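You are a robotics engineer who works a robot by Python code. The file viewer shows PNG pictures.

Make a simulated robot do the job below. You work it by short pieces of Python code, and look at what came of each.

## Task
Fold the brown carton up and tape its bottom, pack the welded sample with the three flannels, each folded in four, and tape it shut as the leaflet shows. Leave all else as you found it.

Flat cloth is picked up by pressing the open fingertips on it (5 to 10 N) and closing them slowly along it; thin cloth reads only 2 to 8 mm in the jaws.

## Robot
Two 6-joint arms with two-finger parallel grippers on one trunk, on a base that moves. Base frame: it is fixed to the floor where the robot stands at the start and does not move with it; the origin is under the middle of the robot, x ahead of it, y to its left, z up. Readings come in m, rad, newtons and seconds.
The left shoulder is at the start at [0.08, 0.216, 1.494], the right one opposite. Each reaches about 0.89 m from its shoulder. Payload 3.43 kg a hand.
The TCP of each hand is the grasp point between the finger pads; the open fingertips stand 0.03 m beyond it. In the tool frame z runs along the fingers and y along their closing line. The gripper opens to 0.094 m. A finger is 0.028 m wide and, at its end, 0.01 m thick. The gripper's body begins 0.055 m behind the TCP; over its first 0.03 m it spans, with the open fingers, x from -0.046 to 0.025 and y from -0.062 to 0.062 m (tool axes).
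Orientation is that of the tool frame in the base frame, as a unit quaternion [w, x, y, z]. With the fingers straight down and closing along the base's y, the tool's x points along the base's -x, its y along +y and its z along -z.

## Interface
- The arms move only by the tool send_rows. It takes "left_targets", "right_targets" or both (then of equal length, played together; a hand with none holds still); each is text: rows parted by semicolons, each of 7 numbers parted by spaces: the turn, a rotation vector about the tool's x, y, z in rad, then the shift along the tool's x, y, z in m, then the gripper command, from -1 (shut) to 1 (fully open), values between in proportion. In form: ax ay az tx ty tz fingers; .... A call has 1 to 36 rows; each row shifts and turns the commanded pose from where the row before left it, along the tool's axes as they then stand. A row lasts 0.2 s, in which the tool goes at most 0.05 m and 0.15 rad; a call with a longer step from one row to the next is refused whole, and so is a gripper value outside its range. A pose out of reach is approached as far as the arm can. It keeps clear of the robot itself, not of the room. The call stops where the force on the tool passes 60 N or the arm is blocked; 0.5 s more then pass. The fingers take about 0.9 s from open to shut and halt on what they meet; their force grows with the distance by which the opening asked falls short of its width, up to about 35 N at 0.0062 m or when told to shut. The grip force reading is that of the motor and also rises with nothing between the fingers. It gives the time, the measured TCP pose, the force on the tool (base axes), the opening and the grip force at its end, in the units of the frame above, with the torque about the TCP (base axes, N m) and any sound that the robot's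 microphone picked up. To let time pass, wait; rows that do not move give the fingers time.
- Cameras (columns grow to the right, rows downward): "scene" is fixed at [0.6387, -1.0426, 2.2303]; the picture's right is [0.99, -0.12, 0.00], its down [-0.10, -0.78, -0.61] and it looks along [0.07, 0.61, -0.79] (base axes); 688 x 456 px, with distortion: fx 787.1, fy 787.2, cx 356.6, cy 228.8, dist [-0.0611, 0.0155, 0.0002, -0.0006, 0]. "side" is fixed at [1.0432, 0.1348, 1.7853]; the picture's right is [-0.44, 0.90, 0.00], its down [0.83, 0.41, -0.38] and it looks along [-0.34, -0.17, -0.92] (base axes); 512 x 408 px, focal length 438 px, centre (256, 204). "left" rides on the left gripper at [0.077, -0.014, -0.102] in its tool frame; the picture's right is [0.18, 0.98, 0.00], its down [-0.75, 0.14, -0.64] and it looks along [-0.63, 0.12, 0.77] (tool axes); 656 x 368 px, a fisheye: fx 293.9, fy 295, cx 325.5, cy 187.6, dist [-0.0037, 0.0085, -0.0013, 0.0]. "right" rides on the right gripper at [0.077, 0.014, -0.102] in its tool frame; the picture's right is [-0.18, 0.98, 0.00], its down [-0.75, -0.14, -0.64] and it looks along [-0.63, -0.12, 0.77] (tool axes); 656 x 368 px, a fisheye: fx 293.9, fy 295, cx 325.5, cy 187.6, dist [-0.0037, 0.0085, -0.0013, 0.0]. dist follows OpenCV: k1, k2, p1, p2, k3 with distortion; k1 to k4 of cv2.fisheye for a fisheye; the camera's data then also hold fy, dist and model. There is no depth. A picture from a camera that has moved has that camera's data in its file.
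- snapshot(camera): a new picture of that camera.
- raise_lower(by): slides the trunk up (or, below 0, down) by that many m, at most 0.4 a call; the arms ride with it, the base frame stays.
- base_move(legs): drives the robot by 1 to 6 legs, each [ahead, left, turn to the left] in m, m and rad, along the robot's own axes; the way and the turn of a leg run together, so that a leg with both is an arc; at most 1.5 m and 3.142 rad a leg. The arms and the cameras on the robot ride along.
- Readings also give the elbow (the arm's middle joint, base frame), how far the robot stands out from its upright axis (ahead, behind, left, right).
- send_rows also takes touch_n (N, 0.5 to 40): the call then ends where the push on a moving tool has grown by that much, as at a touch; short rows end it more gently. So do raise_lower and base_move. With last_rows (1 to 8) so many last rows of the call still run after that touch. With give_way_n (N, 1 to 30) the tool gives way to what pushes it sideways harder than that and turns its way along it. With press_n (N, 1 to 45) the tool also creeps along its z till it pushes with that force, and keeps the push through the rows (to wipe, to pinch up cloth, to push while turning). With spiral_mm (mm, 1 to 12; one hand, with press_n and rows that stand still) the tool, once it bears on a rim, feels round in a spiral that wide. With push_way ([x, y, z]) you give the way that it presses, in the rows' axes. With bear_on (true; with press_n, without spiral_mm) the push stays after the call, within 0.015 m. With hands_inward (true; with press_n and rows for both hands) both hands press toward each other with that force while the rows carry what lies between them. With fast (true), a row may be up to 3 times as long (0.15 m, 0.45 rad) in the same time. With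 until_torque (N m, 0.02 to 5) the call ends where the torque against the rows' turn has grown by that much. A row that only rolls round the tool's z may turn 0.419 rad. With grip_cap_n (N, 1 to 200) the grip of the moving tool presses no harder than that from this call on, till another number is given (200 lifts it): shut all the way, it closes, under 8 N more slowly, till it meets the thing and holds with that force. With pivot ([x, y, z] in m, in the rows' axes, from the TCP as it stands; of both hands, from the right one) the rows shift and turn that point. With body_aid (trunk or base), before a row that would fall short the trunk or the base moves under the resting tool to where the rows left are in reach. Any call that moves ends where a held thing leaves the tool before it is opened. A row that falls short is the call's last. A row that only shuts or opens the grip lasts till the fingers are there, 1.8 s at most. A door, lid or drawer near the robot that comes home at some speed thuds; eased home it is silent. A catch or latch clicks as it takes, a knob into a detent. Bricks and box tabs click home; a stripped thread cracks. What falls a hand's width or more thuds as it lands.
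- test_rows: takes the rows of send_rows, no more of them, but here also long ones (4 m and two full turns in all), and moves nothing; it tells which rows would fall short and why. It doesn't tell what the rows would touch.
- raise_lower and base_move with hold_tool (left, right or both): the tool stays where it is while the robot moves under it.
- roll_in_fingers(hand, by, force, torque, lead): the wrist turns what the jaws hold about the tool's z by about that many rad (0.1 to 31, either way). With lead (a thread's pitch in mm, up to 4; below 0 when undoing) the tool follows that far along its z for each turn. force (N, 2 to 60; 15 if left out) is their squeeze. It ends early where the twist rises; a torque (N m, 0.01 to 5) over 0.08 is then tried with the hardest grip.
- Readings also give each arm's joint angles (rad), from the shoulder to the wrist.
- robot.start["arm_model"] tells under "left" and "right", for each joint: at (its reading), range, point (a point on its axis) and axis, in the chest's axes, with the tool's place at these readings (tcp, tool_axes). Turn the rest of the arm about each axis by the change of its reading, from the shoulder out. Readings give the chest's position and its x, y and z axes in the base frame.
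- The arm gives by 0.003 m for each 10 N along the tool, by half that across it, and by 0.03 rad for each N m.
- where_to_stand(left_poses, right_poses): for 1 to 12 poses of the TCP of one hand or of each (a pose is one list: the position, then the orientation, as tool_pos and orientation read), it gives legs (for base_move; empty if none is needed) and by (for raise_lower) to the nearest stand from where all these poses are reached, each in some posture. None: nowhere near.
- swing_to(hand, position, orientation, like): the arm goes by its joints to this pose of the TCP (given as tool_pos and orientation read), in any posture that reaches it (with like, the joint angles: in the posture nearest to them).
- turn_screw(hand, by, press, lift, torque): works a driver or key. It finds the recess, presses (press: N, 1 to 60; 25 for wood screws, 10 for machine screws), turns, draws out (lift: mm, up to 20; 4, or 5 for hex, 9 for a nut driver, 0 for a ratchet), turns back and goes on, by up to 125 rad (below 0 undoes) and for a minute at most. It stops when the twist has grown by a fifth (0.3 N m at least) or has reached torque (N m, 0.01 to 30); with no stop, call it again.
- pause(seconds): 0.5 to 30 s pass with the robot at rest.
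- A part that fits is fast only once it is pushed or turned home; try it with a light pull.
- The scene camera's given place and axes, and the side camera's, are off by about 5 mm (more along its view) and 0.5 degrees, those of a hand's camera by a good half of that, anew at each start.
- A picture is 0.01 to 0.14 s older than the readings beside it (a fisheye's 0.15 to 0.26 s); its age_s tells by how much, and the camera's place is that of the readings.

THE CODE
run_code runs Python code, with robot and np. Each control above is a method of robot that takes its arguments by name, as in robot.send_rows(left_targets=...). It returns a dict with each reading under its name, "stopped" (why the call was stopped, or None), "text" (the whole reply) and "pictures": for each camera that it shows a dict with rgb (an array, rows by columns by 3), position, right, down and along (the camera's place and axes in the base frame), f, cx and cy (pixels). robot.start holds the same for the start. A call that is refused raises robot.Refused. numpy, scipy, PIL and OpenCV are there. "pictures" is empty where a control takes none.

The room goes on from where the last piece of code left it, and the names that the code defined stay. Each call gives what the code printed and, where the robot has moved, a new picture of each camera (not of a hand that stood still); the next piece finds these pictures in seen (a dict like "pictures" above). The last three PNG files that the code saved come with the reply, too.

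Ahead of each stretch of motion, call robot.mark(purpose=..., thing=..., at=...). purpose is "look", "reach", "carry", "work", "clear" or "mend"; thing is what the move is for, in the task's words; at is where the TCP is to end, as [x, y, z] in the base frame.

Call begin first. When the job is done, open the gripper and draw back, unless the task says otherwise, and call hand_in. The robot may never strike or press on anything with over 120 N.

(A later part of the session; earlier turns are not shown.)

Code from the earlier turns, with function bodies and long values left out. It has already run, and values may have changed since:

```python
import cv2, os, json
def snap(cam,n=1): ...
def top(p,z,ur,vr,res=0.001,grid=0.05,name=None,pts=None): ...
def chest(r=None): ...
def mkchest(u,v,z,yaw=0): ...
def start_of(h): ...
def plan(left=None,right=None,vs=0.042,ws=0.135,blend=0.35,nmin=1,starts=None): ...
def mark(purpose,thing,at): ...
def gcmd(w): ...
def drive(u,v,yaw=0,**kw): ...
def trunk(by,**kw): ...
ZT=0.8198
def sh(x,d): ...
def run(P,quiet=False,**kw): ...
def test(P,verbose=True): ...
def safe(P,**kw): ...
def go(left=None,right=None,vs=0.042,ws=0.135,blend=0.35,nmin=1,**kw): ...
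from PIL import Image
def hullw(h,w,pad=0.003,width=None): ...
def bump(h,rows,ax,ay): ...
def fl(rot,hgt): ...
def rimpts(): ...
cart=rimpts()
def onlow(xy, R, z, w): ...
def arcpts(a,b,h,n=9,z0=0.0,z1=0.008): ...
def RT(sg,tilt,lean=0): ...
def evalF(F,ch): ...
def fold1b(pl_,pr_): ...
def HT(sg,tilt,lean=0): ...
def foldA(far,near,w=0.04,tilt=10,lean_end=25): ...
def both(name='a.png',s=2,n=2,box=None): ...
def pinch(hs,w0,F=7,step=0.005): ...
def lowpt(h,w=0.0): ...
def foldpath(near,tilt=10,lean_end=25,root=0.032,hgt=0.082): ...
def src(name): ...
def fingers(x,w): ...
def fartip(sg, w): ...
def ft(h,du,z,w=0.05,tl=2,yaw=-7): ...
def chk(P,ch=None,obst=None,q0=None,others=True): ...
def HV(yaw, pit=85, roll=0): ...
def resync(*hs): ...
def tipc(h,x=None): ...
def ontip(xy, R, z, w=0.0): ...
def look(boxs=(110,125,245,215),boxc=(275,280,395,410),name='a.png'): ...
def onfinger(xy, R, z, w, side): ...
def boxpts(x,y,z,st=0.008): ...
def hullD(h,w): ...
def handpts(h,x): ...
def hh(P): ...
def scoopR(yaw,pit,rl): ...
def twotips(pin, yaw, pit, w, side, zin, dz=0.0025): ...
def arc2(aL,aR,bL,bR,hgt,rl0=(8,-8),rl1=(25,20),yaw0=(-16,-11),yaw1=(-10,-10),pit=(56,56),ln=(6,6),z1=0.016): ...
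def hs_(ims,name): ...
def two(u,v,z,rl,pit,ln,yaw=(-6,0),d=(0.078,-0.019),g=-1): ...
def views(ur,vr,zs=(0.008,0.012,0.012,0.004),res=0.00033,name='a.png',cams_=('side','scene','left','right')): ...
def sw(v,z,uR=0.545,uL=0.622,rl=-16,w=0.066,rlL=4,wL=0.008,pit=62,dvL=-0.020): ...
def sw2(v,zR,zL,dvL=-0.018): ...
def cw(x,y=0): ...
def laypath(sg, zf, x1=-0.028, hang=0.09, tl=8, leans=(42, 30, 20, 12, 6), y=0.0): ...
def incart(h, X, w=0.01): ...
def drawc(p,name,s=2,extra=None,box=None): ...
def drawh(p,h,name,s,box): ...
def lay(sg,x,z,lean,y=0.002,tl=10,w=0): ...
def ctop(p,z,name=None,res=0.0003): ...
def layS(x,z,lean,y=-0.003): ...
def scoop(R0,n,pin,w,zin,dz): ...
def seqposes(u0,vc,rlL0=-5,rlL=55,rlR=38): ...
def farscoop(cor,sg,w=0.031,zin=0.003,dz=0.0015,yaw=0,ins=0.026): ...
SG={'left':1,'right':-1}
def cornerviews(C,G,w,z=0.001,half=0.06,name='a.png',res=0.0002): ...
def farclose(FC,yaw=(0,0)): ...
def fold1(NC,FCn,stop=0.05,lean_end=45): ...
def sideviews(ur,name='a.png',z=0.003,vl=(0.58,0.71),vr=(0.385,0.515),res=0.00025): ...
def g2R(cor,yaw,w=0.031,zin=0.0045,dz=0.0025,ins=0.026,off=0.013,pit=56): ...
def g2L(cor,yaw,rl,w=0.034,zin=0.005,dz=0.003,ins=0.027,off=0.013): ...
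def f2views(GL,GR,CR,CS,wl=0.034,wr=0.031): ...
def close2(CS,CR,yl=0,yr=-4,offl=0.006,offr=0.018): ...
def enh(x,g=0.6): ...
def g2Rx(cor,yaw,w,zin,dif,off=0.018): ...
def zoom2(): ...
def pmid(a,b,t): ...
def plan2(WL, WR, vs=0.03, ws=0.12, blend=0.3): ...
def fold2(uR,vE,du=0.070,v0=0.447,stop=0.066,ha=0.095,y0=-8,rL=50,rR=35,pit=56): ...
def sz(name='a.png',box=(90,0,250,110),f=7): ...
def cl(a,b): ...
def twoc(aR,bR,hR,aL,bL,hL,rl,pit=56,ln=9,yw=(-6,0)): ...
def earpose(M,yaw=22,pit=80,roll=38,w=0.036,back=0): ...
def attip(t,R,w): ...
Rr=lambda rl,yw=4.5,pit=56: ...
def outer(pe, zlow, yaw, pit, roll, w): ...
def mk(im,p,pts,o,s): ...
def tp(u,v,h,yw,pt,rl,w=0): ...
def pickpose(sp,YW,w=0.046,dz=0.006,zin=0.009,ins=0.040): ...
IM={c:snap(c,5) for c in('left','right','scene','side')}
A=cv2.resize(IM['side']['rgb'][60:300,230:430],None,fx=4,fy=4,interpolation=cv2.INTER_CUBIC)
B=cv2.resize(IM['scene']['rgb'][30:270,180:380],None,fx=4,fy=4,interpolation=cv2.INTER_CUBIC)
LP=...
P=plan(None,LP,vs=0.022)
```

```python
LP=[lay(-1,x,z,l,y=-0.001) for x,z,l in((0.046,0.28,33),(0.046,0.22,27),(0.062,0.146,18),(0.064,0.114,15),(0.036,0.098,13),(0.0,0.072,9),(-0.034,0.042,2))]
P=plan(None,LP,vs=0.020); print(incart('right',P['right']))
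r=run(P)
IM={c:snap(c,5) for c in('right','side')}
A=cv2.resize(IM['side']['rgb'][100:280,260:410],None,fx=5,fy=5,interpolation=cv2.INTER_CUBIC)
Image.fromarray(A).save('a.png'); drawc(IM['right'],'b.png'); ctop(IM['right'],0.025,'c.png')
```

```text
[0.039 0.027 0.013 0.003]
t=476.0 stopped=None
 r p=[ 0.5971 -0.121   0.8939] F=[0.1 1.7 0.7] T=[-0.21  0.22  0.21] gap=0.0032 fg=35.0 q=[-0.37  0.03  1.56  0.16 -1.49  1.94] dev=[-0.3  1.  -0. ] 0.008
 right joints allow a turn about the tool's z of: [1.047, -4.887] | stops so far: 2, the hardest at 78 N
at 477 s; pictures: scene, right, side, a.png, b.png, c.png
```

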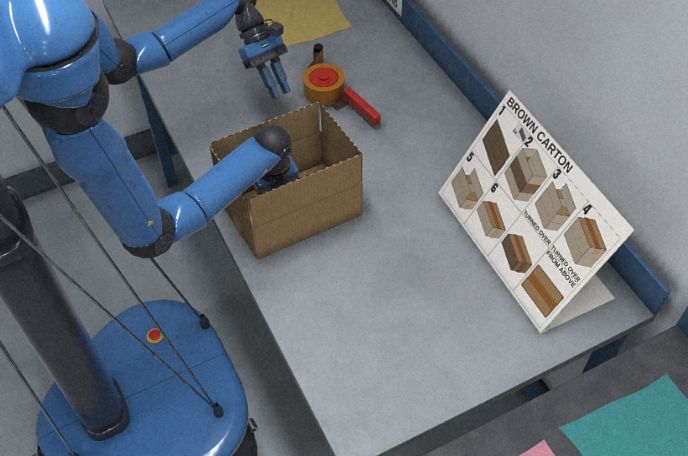

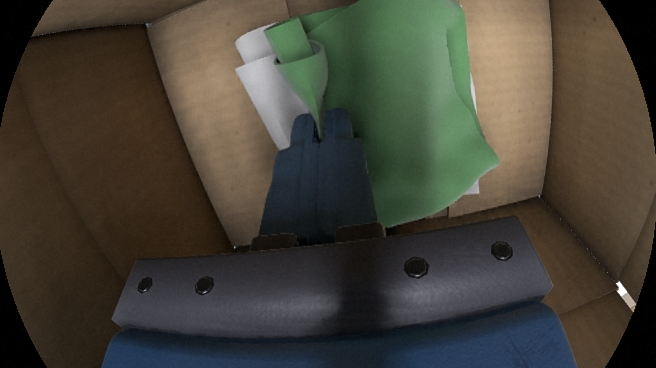

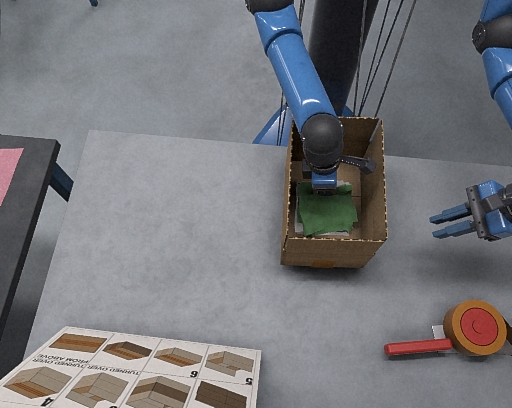

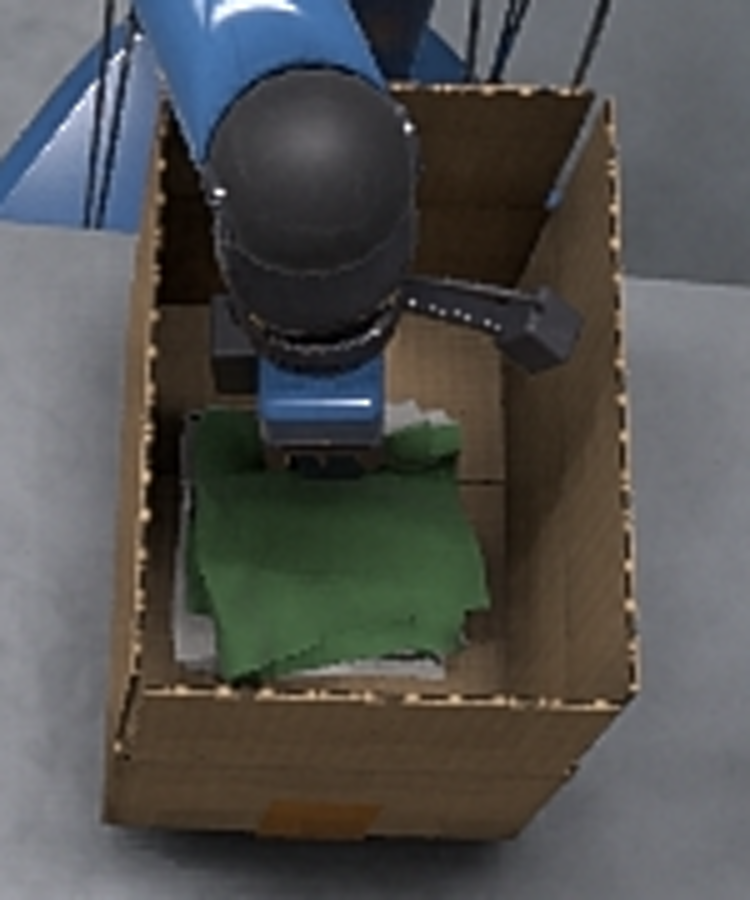

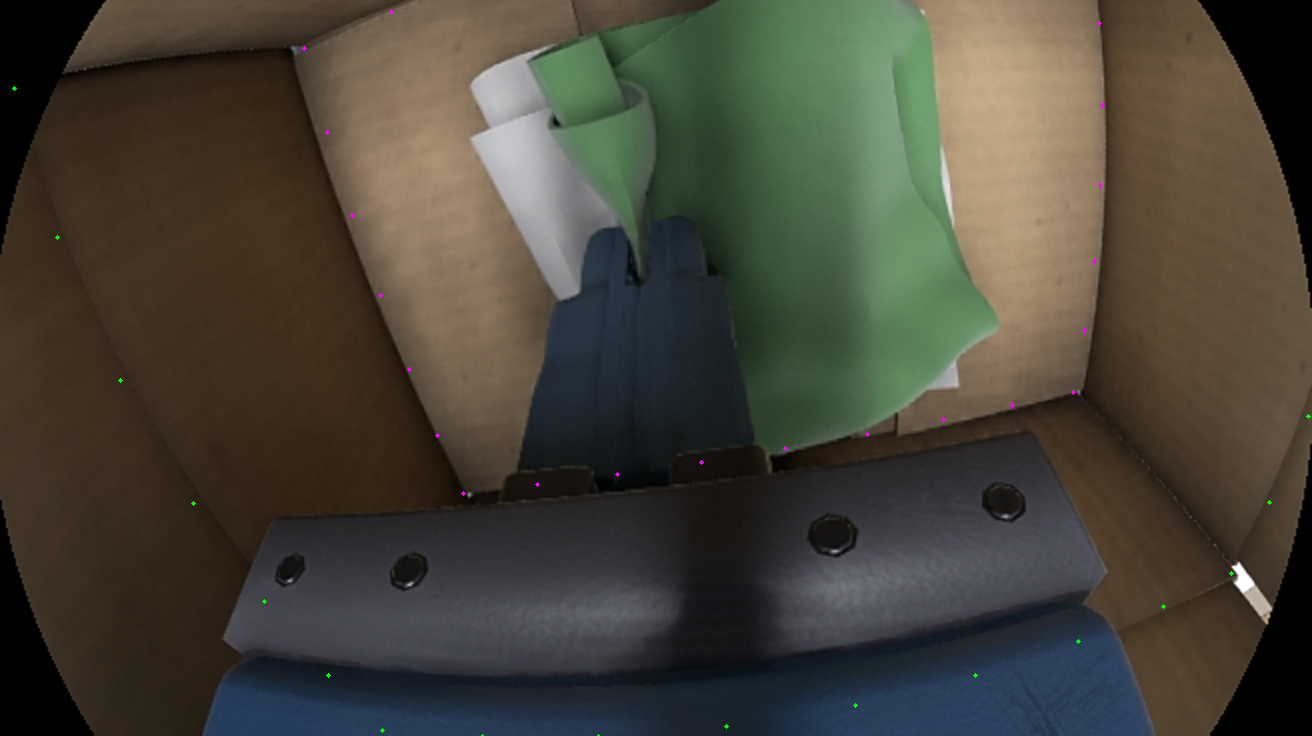

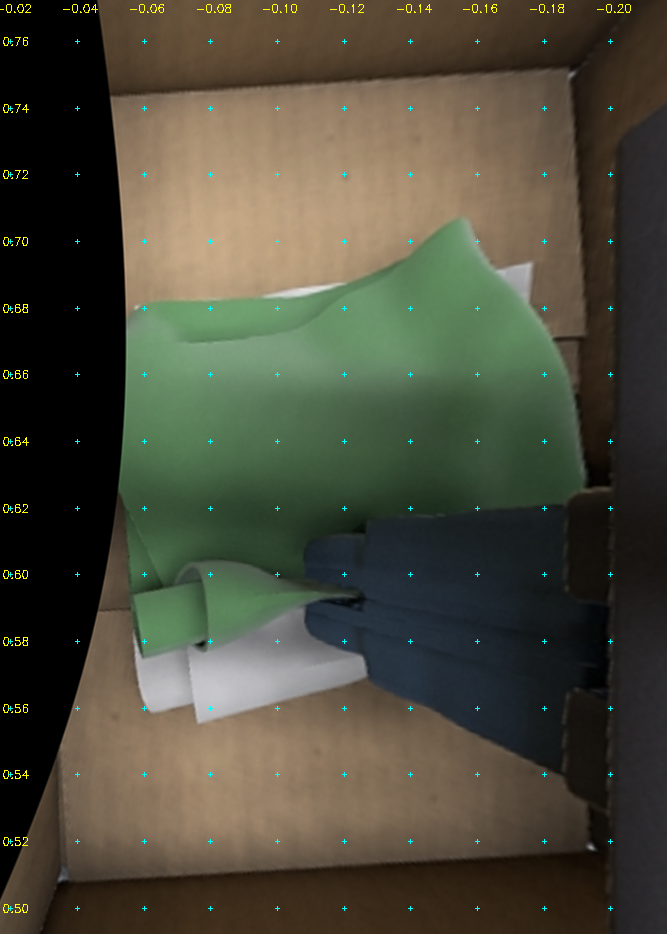

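```python
def layw(x,z,l,w): return lay(-1,x,z,l,y=-0.001,w=w)
W0=[layw(-0.038,0.040,2,0.016),layw(-0.043,0.040,1,0.03),layw(-0.043,0.040,1,0.03)]
W=[layw(-0.048,0.066,0,0.03),layw(-0.025,0.13,9,0.03),layw(0.02,0.25,26,0.031)]
P={'right':W0+plan(None,W,vs=0.028,starts={'right':W0[-1]})['right']}
print(incart('right',P['right'])); chk(P,chest(),cart)
mark('clear','green flannel',W[-1][0])
r=safe(P)
IM={c:snap(c,5) for c in('right','side')}
A=cv2.resize(IM['side']['rgb'][100:280,260:410],None,fx=5,fy=5,interpolation=cv2.INTER_CUBIC)
Image.fromarray(A).save('a.png'); ctop(IM['right'],0.025,'c.png')
```

```text
[0.107 0.018 0.013 0.003]
right mar [1.44 1.14 0.4  2.7  0.28 0.98]  min|q6| 1.48 maxdq 0.09 Dmax 0.536 end [-0.43  0.04  2.17 -0.04 -1.73  2.03] | carton 0.006@0 mast 0.073 lowest 0.0400
arms 0.131@0 of 13 (end 0.167)
t=479.5 stopped=None
 r p=[ 0.639  -0.1193  1.1077] F=[-1.1 -1.5 -0.7] T=[ 0.23 -0.28  0.09] gap=0.0302 fg=0.0 q=[-0.43  0.04  2.17 -0.05 -1.73  2.03] dev=[-0.2  1.2  0.1] 0.002
 right joints allow a turn about the tool's z of: [0.873, -4.887] | stops so far: 2, the hardest at 78 N
at 479 s; pictures: scene, right, side, a.png, c.png
```

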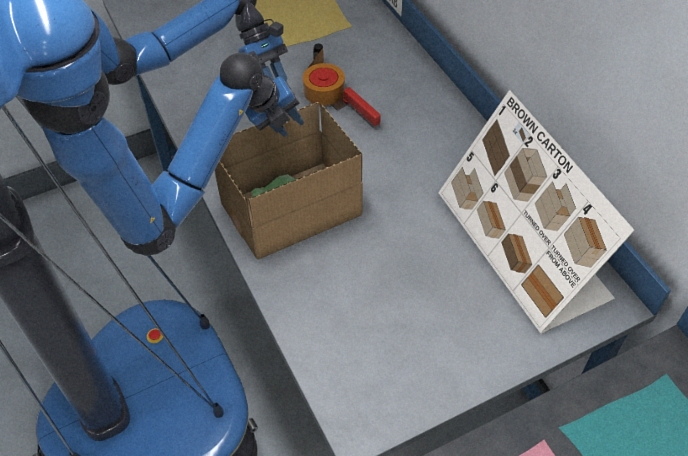

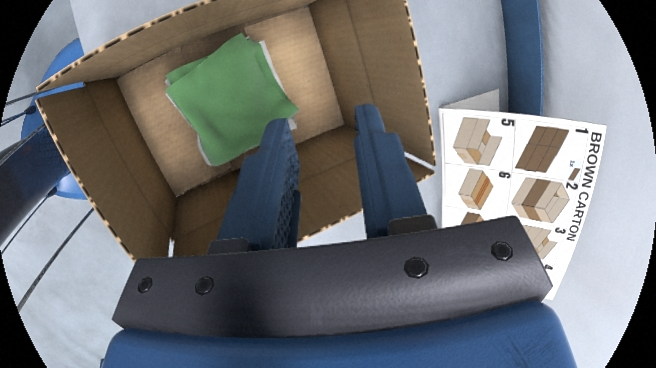

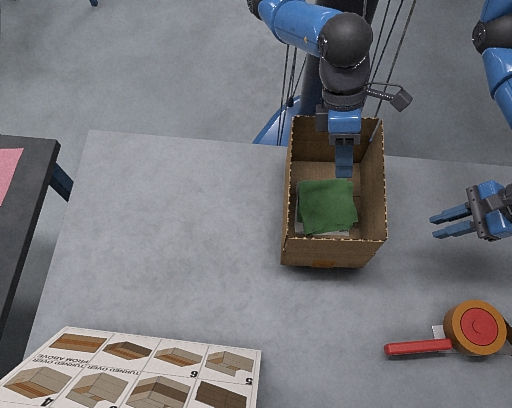

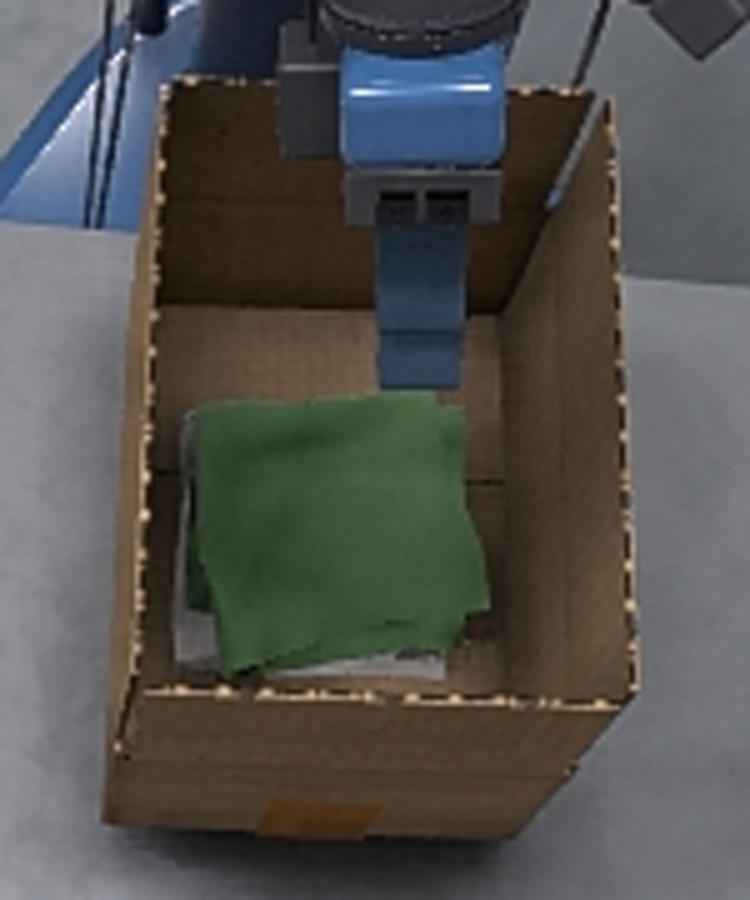

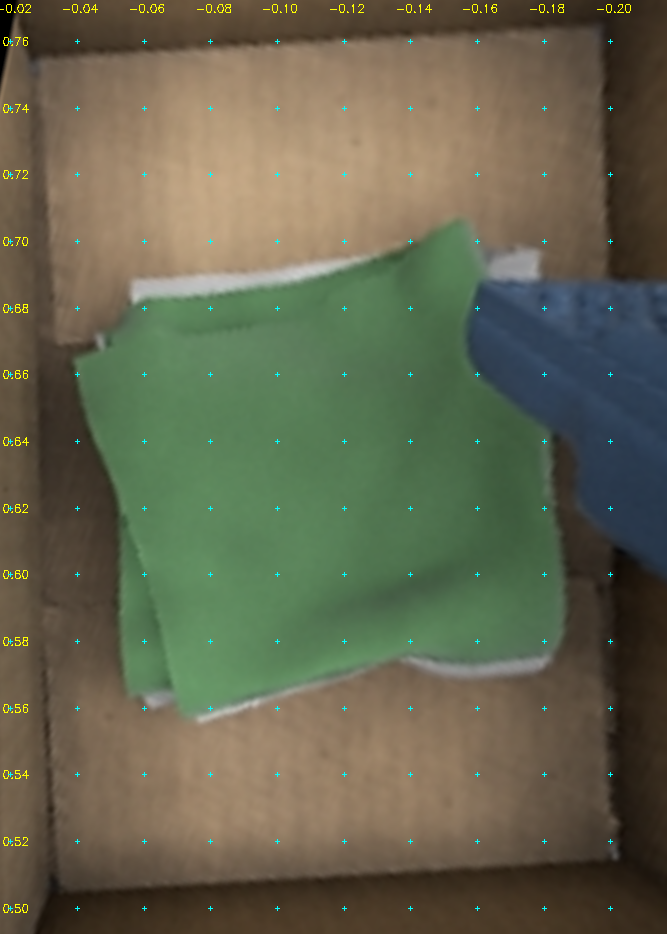

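```python
mark('reach','yellow flannel',np.array([0.825,0.44,ZT+0.03]))
r=drive(0.236,0.545,0.0)
IM={c:snap(c,5) for c in('left','right','scene')}
ur=(0.76,1.10); vr=(0.33,0.73)
hs_([top(IM['left'],ZT+0.001,ur,vr,0.0008,0.02),top(IM['right'],ZT+0.001,ur,vr,0.0008,0.02),top(IM['scene'],ZT+0.001,ur,vr,0.0008,0.02)],'a.png')
```

```text
t=483.5 stopped=None
 l p=[0.7815 0.7035 1.0016] F=[0.4 0.8 0. ] T=[-0.09  0.01  0.05] gap=0.0186 fg=0.0 q=[ 0.19  0.28  1.43  0.7  -1.72  1.61]
 r p=[0.7066 0.4857 1.1075] F=[-1.3  0.3 -0.3] T=[ 0.04 -0.2  -0.05] gap=0.0302 fg=0.1 q=[-0.43  0.04  2.17 -0.05 -1.72  2.03]
 stops so far: 2, the hardest at 78 N
base (array([0.2363, 0.5345]), np.float64(-0.00548807037291793)) [0.2376 0.5346 1.4899]
at 483 s; pictures: scene, right, left, side, a.png
```

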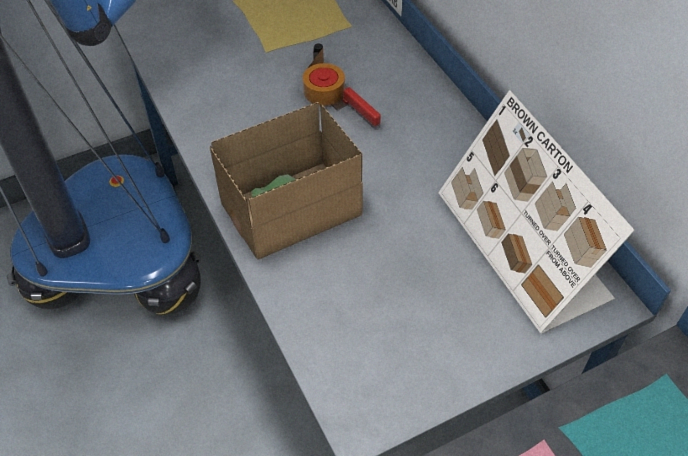

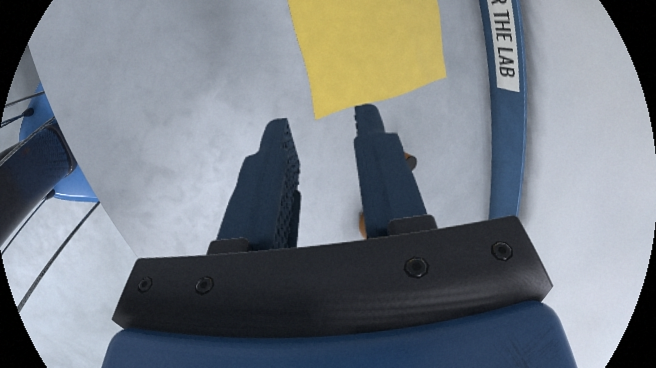

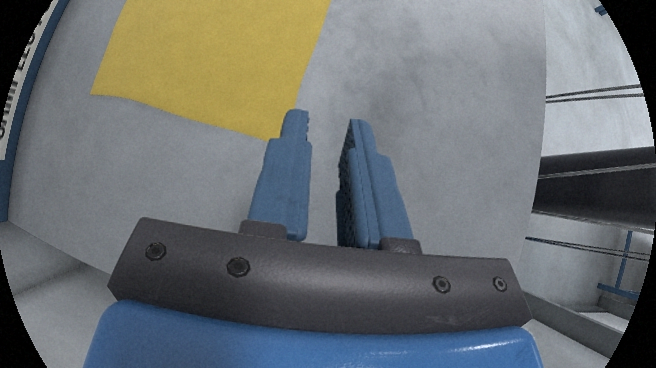

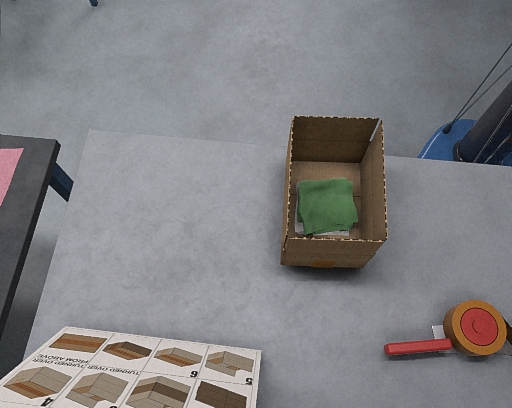

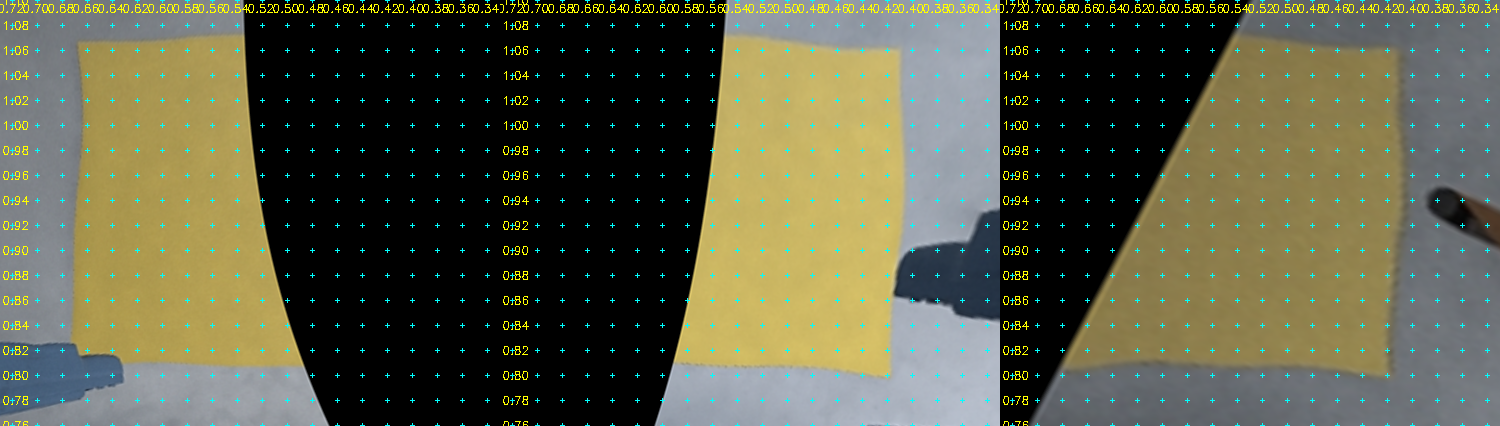

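```python
def dragp(sg,u,z,w=0.031): return ontip((u,0.545+sg*0.092),HT(sg,10,0),ZT+z,w)
D0={h:dragp(SG[h],0.846,0.012+0.13) for h in('left','right')}
P=plan([D0['left']],[D0['right']],vs=0.035); chk(P,chest(),cart); print(hh(P).min())
Dr={h:[dragp(SG[h],u,0.002) for u in np.linspace(0.846,0.686,8)] for h in D0}; chk(Dr,mkchest(0.2363,0.5345,1.36,-0.0055),cart)
mark('reach','yellow flannel',Dr['right'][0][0])
r=safe(P,quiet=True)
r=trunk(-0.13)
both('b.png',2,2)
```

```text
left mar [1.7  1.44 1.13 2.19 0.29 1.28]  min|q6| 1.66 maxdq 0.08 Dmax 0.609 end [-0.13  0.52  1.17  0.17 -1.66  1.73] | carton 0.591@7 mast 0.087 lowest 0.1420
right mar [1.46 1.21 0.44 2.69 0.27 0.99]  min|q6| 1.65 maxdq 0.19 Dmax 0.613 end [-0.18  0.54  1.14  0.17 -1.65  1.76] | carton 0.347@2 mast 0.077 lowest 0.1420
arms 0.025@7 of 8 (end 0.025)
0.039
left mar [1.68 1.22 0.77 2.69 0.19 1.19]  min|q6| 1.63 maxdq 0.12 Dmax 0.614 end [-0.19  0.07  1.79  0.18 -1.82  1.81] | carton 0.579@4 mast 0.079 lowest 0.0020
right mar [1.61 1.24 0.8  2.69 0.2  1.14]  min|q6| 1.61 maxdq 0.13 Dmax 0.619 end [-0.25  0.08  1.77  0.17 -1.81  1.86] | carton 0.320@4 mast 0.078 lowest 0.0020
arms 0.025@0 of 8 (end 0.025)
t=487.6 stopped=None
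 l p=[0.8459 0.6438 0.864 ] F=[-0.5 -1.3 -0.2] T=[ 0.25 -0.26  0.16] gap=0.0307 fg=0.1 q=[-0.13  0.52  1.17  0.18 -1.67  1.73]
 r p=[0.8464 0.4496 0.864 ] F=[-0.9 -0.5  0.3] T=[ 0.14 -0.17  0.15] gap=0.0302 fg=0.0 q=[-0.18  0.54  1.14  0.17 -1.65  1.76]
 stops so far: 2, the hardest at 78 N
chest [0.2377 0.5365 1.3593]
at 488 s; pictures: scene, right, left, side, b.png
```

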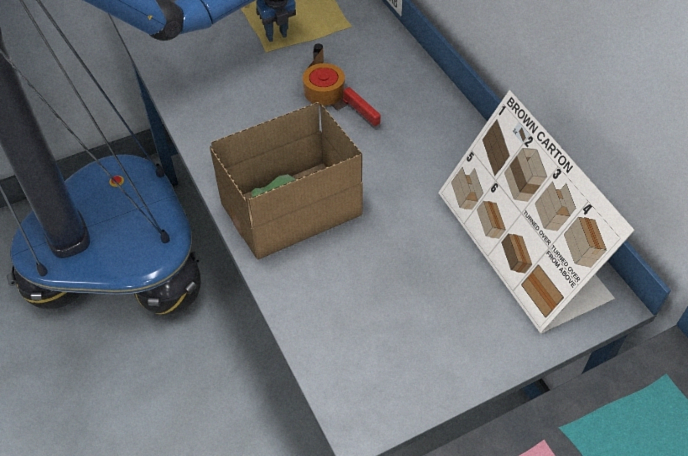

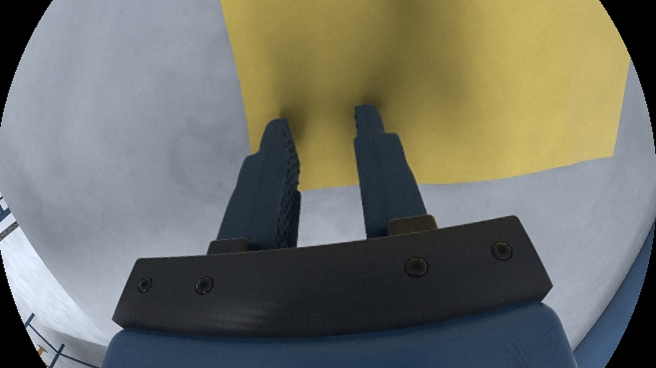

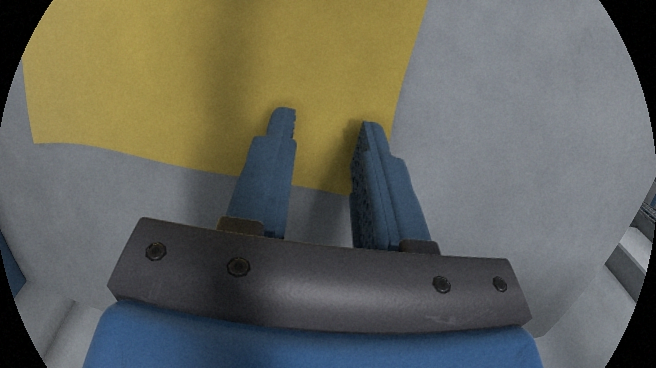

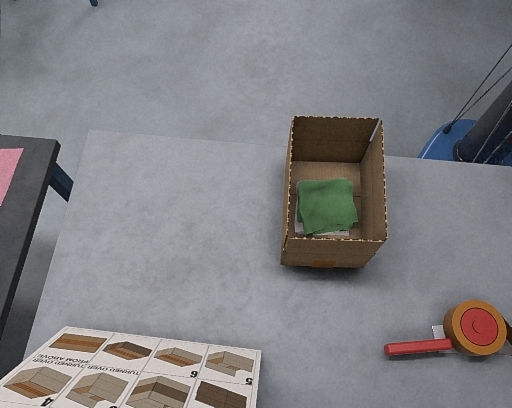

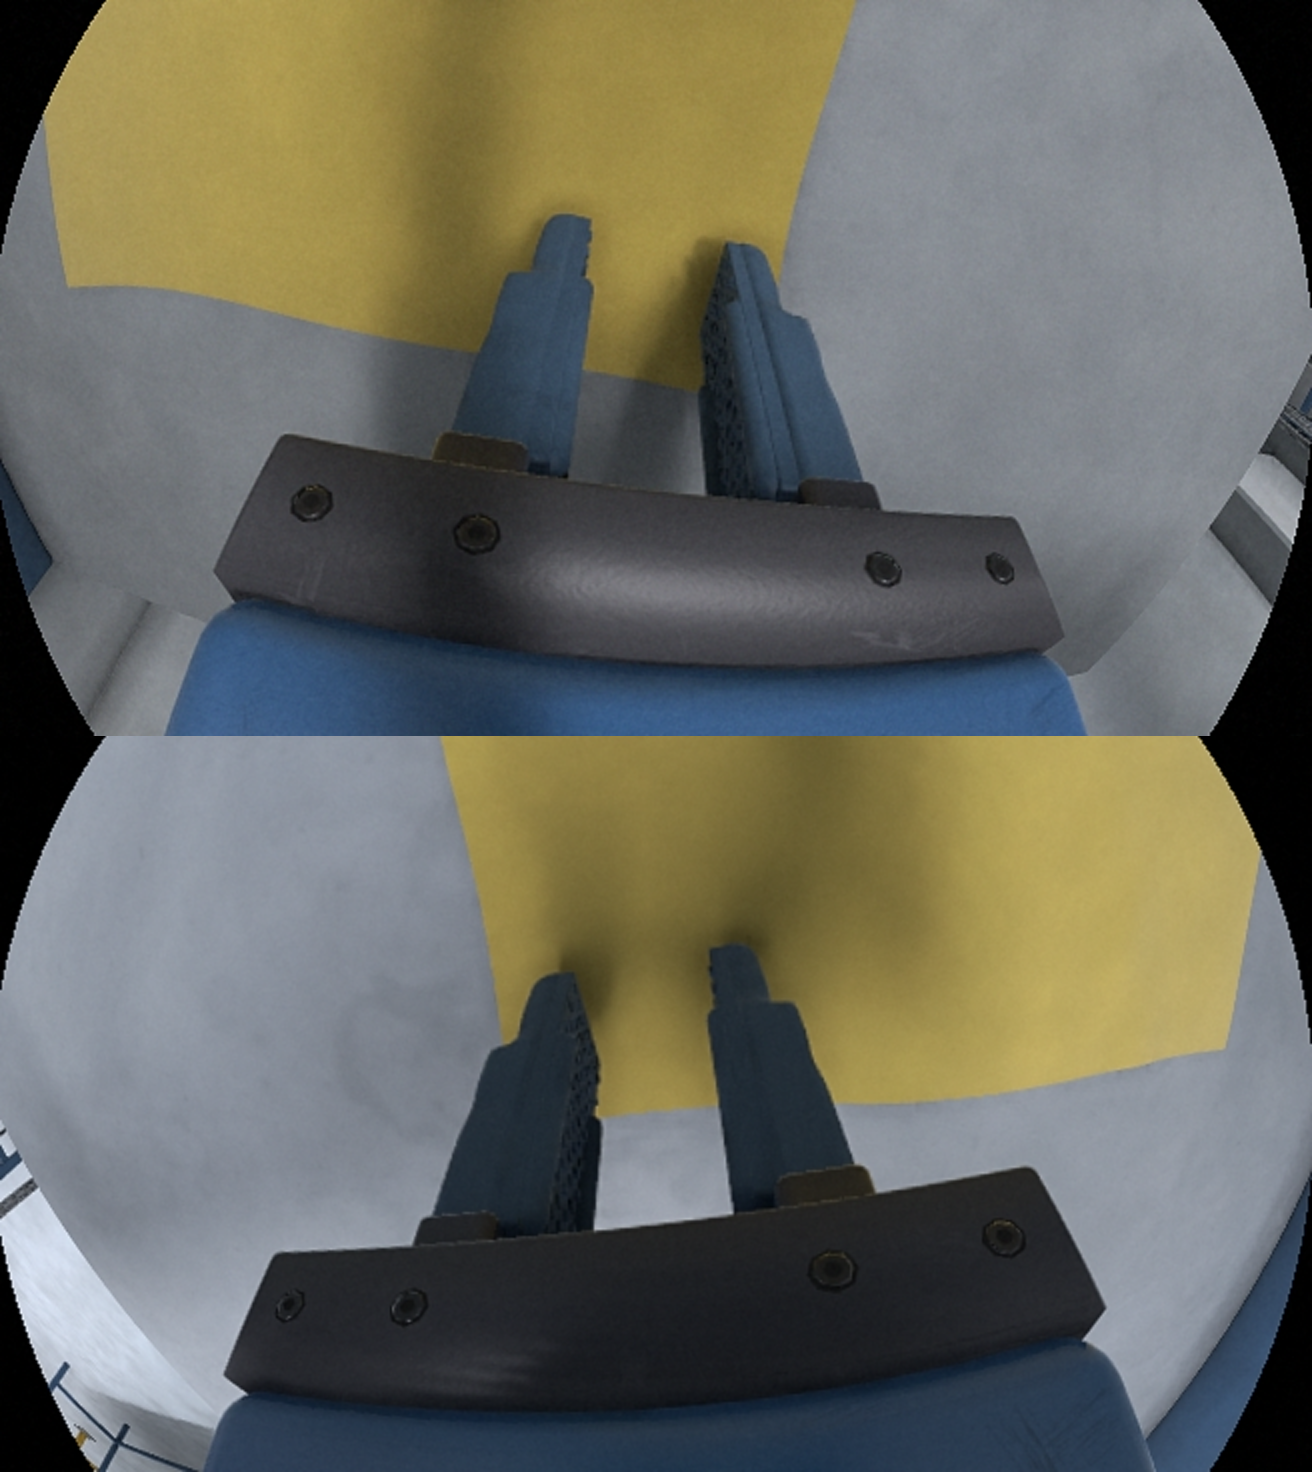

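```python
A0={h:dragp(SG[h],0.846,0.003) for h in('left','right')}
r=go([A0['left']],[A0['right']],vs=0.01,quiet=True)
A1={h:sh(A0[h],(-0.160,0.012,0)) for h in A0}
P=plan([A1['left']],[A1['right']],vs=0.02)
P={h:[A0[h]]*2+P[h] for h in P}
mark('work','yellow flannel',A1['right'][0])
r=run(P,press_n=4)
IM={c:snap(c,5) for c in('left','right','scene')}
ur=(0.60,0.96); vr=(0.35,0.75)
hs_([top(IM['left'],ZT+0.001,ur,vr,0.0008,0.02),top(IM['right'],ZT+0.001,ur,vr,0.0008,0.02),top(IM['scene'],ZT+0.001,ur,vr,0.0008,0.02)],'a.png')
```

```text
t=491.1 stopped=None
 l p=[0.6867 0.6533 0.853 ] F=[ 0.7 -1.1  6.4] T=[0.44 0.05 0.01] gap=0.0306 fg=0.0 q=[-0.16  0.06  1.8   0.18 -1.82  1.79]
 r p=[0.6859 0.4592 0.8534] F=[1.  1.3 4. ] T=[-0.03  0.09  0.01] gap=0.0301 fg=0.0 q=[-0.28  0.09  1.77  0.18 -1.8   1.89]
 left joints allow a turn about the tool's z of: [4.712, -1.222] | right joints allow a turn about the tool's z of: [1.047, -4.887] | stops so far: 2, the hardest at 78 N
at 491 s; pictures: scene, right, left, side, a.png
```

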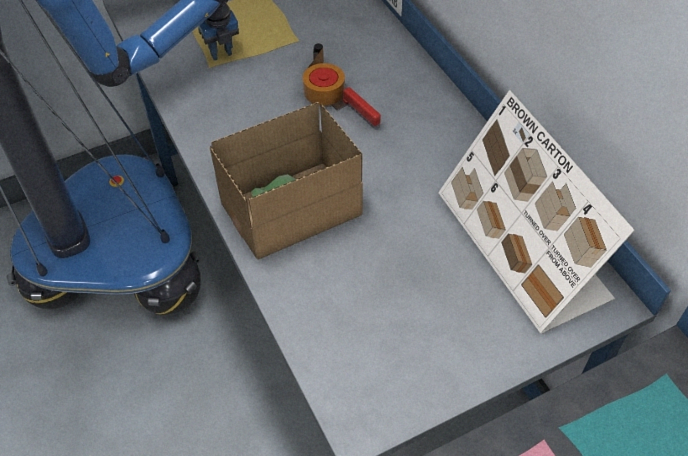

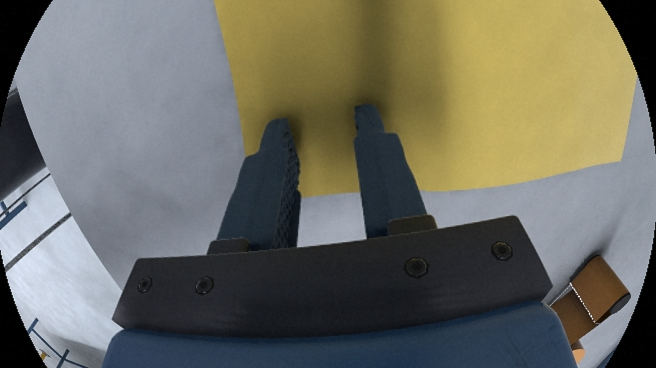

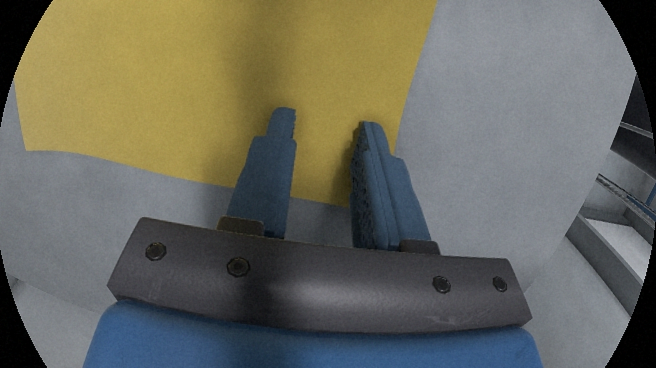

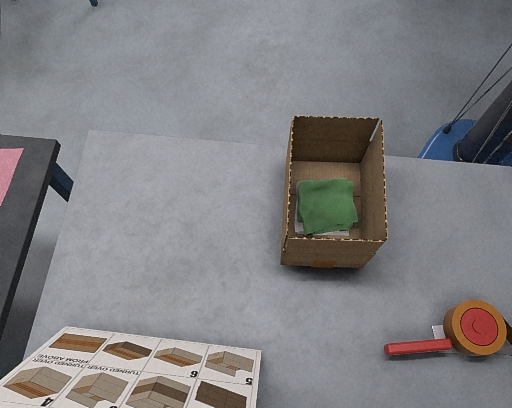

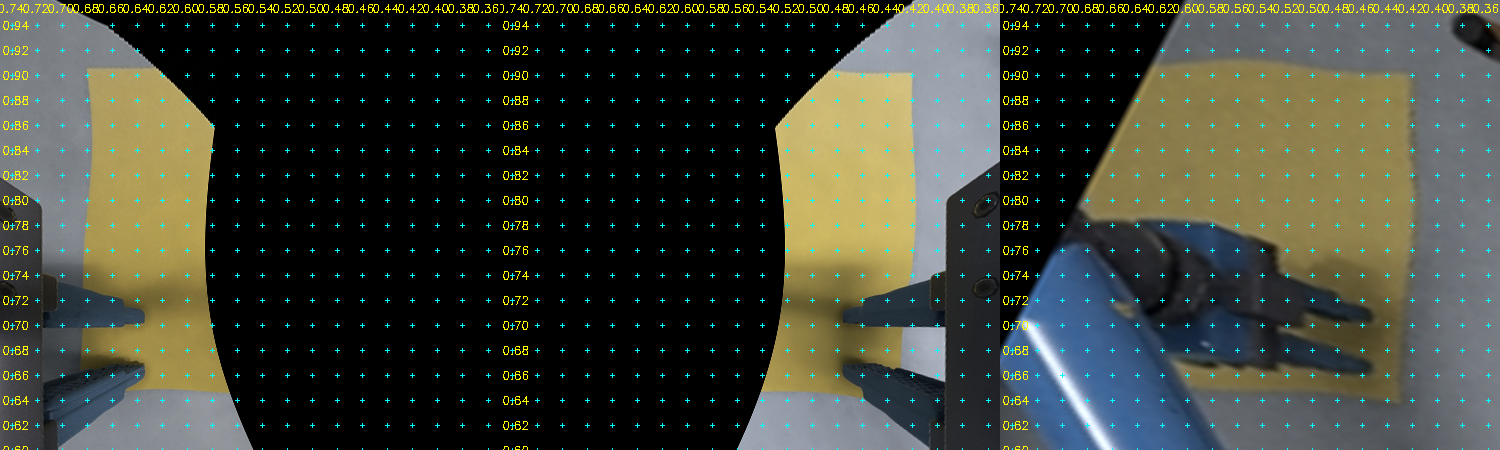

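```python
FC={'left':np.array([0.905,0.680]),'right':np.array([0.902,0.420])}
NC={'left':np.array([0.645,0.691]),'right':np.array([0.639,0.432])}
resync()
GF={h:farscoop(FC[h],SG[h]) for h in FC}
P=plan(*[[sh(start_of(h)[:2]+(gcmd(0.031),),(0.004,0,0.022)),sh(GF[h],(-0.02,0,0.028)),sh(GF[h],(0,0,0.016))] for h in('left','right')],vs=0.035)
chk(P,chest(),cart); chk({h:[GF[h]] for h in GF},chest(),cart); print(hh(P).min())
mark('reach','yellow flannel',GF['right'][0])
r=safe(P)
cornerviews(FC,GF,0.031)
```

```text
left mar [1.71 1.22 0.75 2.68 0.12 1.21]  min|q6| 1.57 maxdq 0.18 Dmax 0.656 end [-0.09  0.74  0.79  0.18 -1.57  1.66] | carton 0.592@0 mast 0.081 lowest 0.0121
right mar [1.59 1.25 0.74 2.68 0.15 1.11]  min|q6| 1.55 maxdq 0.18 Dmax 0.658 end [-0.14  0.76  0.77  0.18 -1.55  1.71] | carton 0.322@3 mast 0.078 lowest 0.0124
arms 0.025@0 of 9 (end 0.055)
left mar [1.78 1.4  0.68 2.68 0.5  1.35]  min|q6| 1.50 maxdq 0.00 Dmax 0.663 end [-0.09  0.76  0.72  0.18 -1.5   1.65] | carton 0.614@0 mast 0.087 lowest 0.0016
right mar [1.72 1.39 0.66 2.68 0.52 1.31]  min|q6| 1.48 maxdq 0.00 Dmax 0.665 end [-0.14  0.77  0.69  0.18 -1.48  1.7 ] | carton 0.341@0 mast 0.087 lowest 0.0016
arms 0.055@0 of 1 (end 0.055)
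0.039
t=493.4 stopped=None
 l p=[0.8949 0.6616 0.8681] F=[-1.1 -0.2  0.6] T=[-0.01 -0.36  0.04] gap=0.0307 fg=0.1 q=[-0.09  0.74  0.81  0.18 -1.57  1.66] dev=[-0.8 -0.6 -1.9] 0.007
 r p=[0.8929 0.4387 0.868 ] F=[-1.8  0.8  1.2] T=[-0.17 -0.13 -0.07] gap=0.0302 fg=0.0 q=[-0.14  0.76  0.77  0.18 -1.55  1.7 ] dev=[ 0.2  1.  -2. ] 0.005
 left joints allow a turn about the tool's z of: [4.538, -1.222] | right joints allow a turn about the tool's z of: [1.222, -4.712] | stops so far: 2, the hardest at 78 N
at 493 s; pictures: scene, right, left, side, a.png
```

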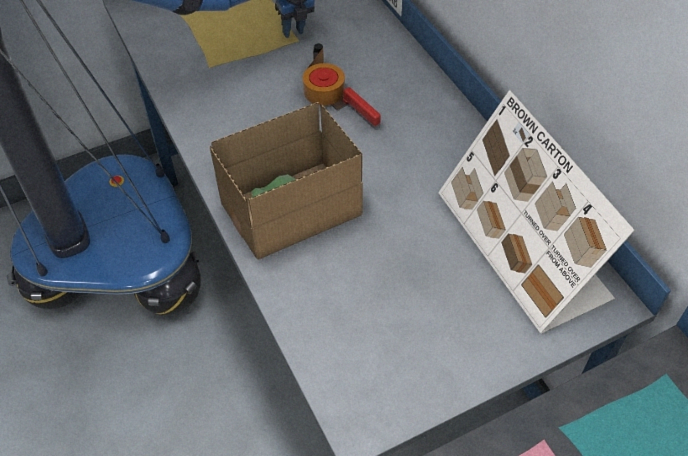

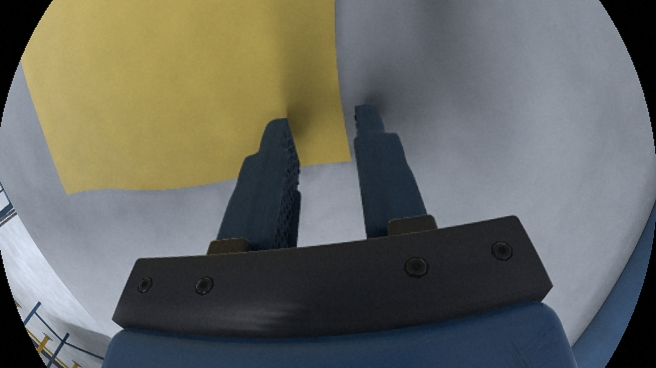

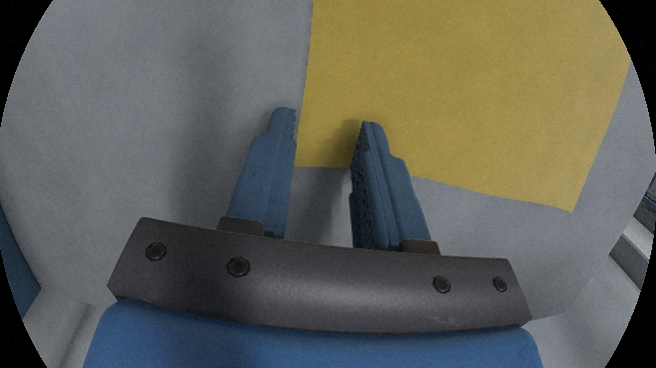

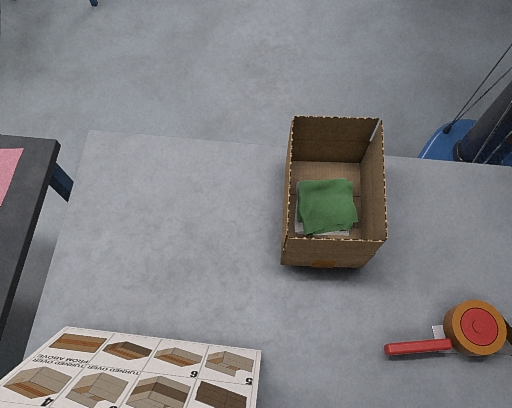

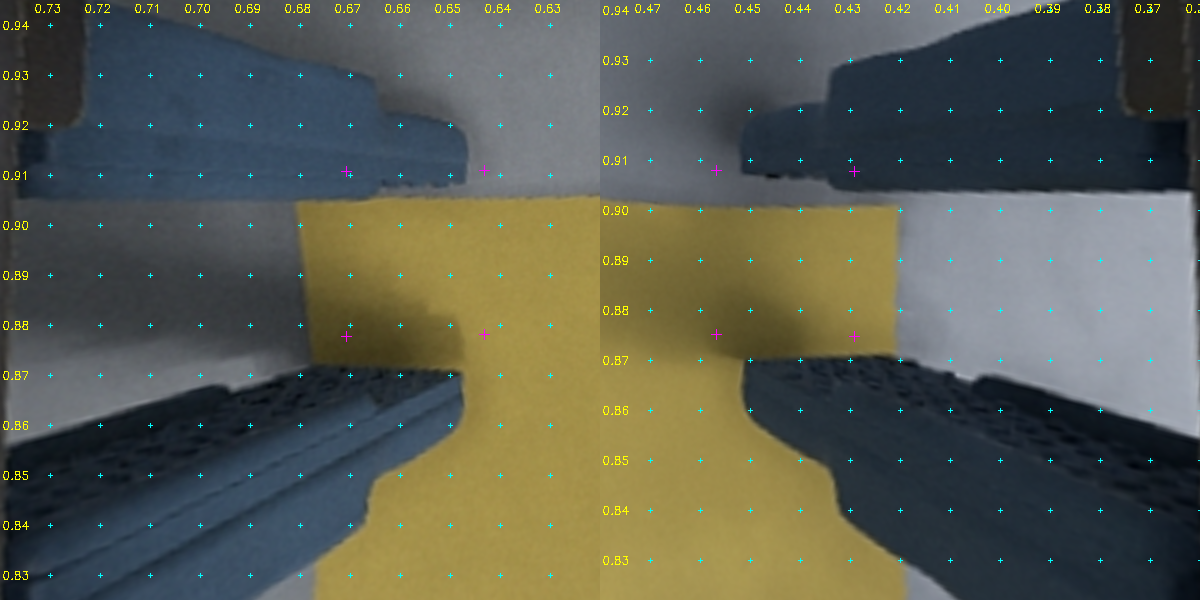

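```python
FC['right']=np.array([0.901,0.4205]); GF={h:farscoop(FC[h],SG[h]) for h in FC}
r=go([sh(GF['left'],(0,0,0.001))],[sh(GF['right'],(0,0,0.001))],vs=0.012,quiet=True)
PC=farclose(FC); PC={h:[sh(x,(0,0,0.001)) for x in PC[h]] for h in PC}
r=run(PC,press_n=6)
both('b.png',3,3,box=(200,40,460,220))
print(tipc('left'),tipc('right'))
```

```text
t=501.0 stopped=None
 l p=[0.8869 0.6607 0.8527] F=[-1.2 -0.8  7. ] T=[ 0.15 -0.08  0.02] gap=0.0027 fg=8.7 q=[-0.09  0.75  0.73  0.18 -1.54  1.66]
 r p=[0.8837 0.4395 0.8532] F=[-1.   0.3  6.2] T=[0.   0.01 0.13] gap=0.0029 fg=5.8 q=[-0.15  0.76  0.72  0.18 -1.52  1.71]
 left joints allow a turn about the tool's z of: [4.538, -1.222] | right joints allow a turn about the tool's z of: [1.222, -4.712] | stops so far: 2, the hardest at 78 N
[0.8848 0.6556 0.8232] [0.8817 0.4446 0.8237]
at 501 s; pictures: scene, right, left, side, b.png
```

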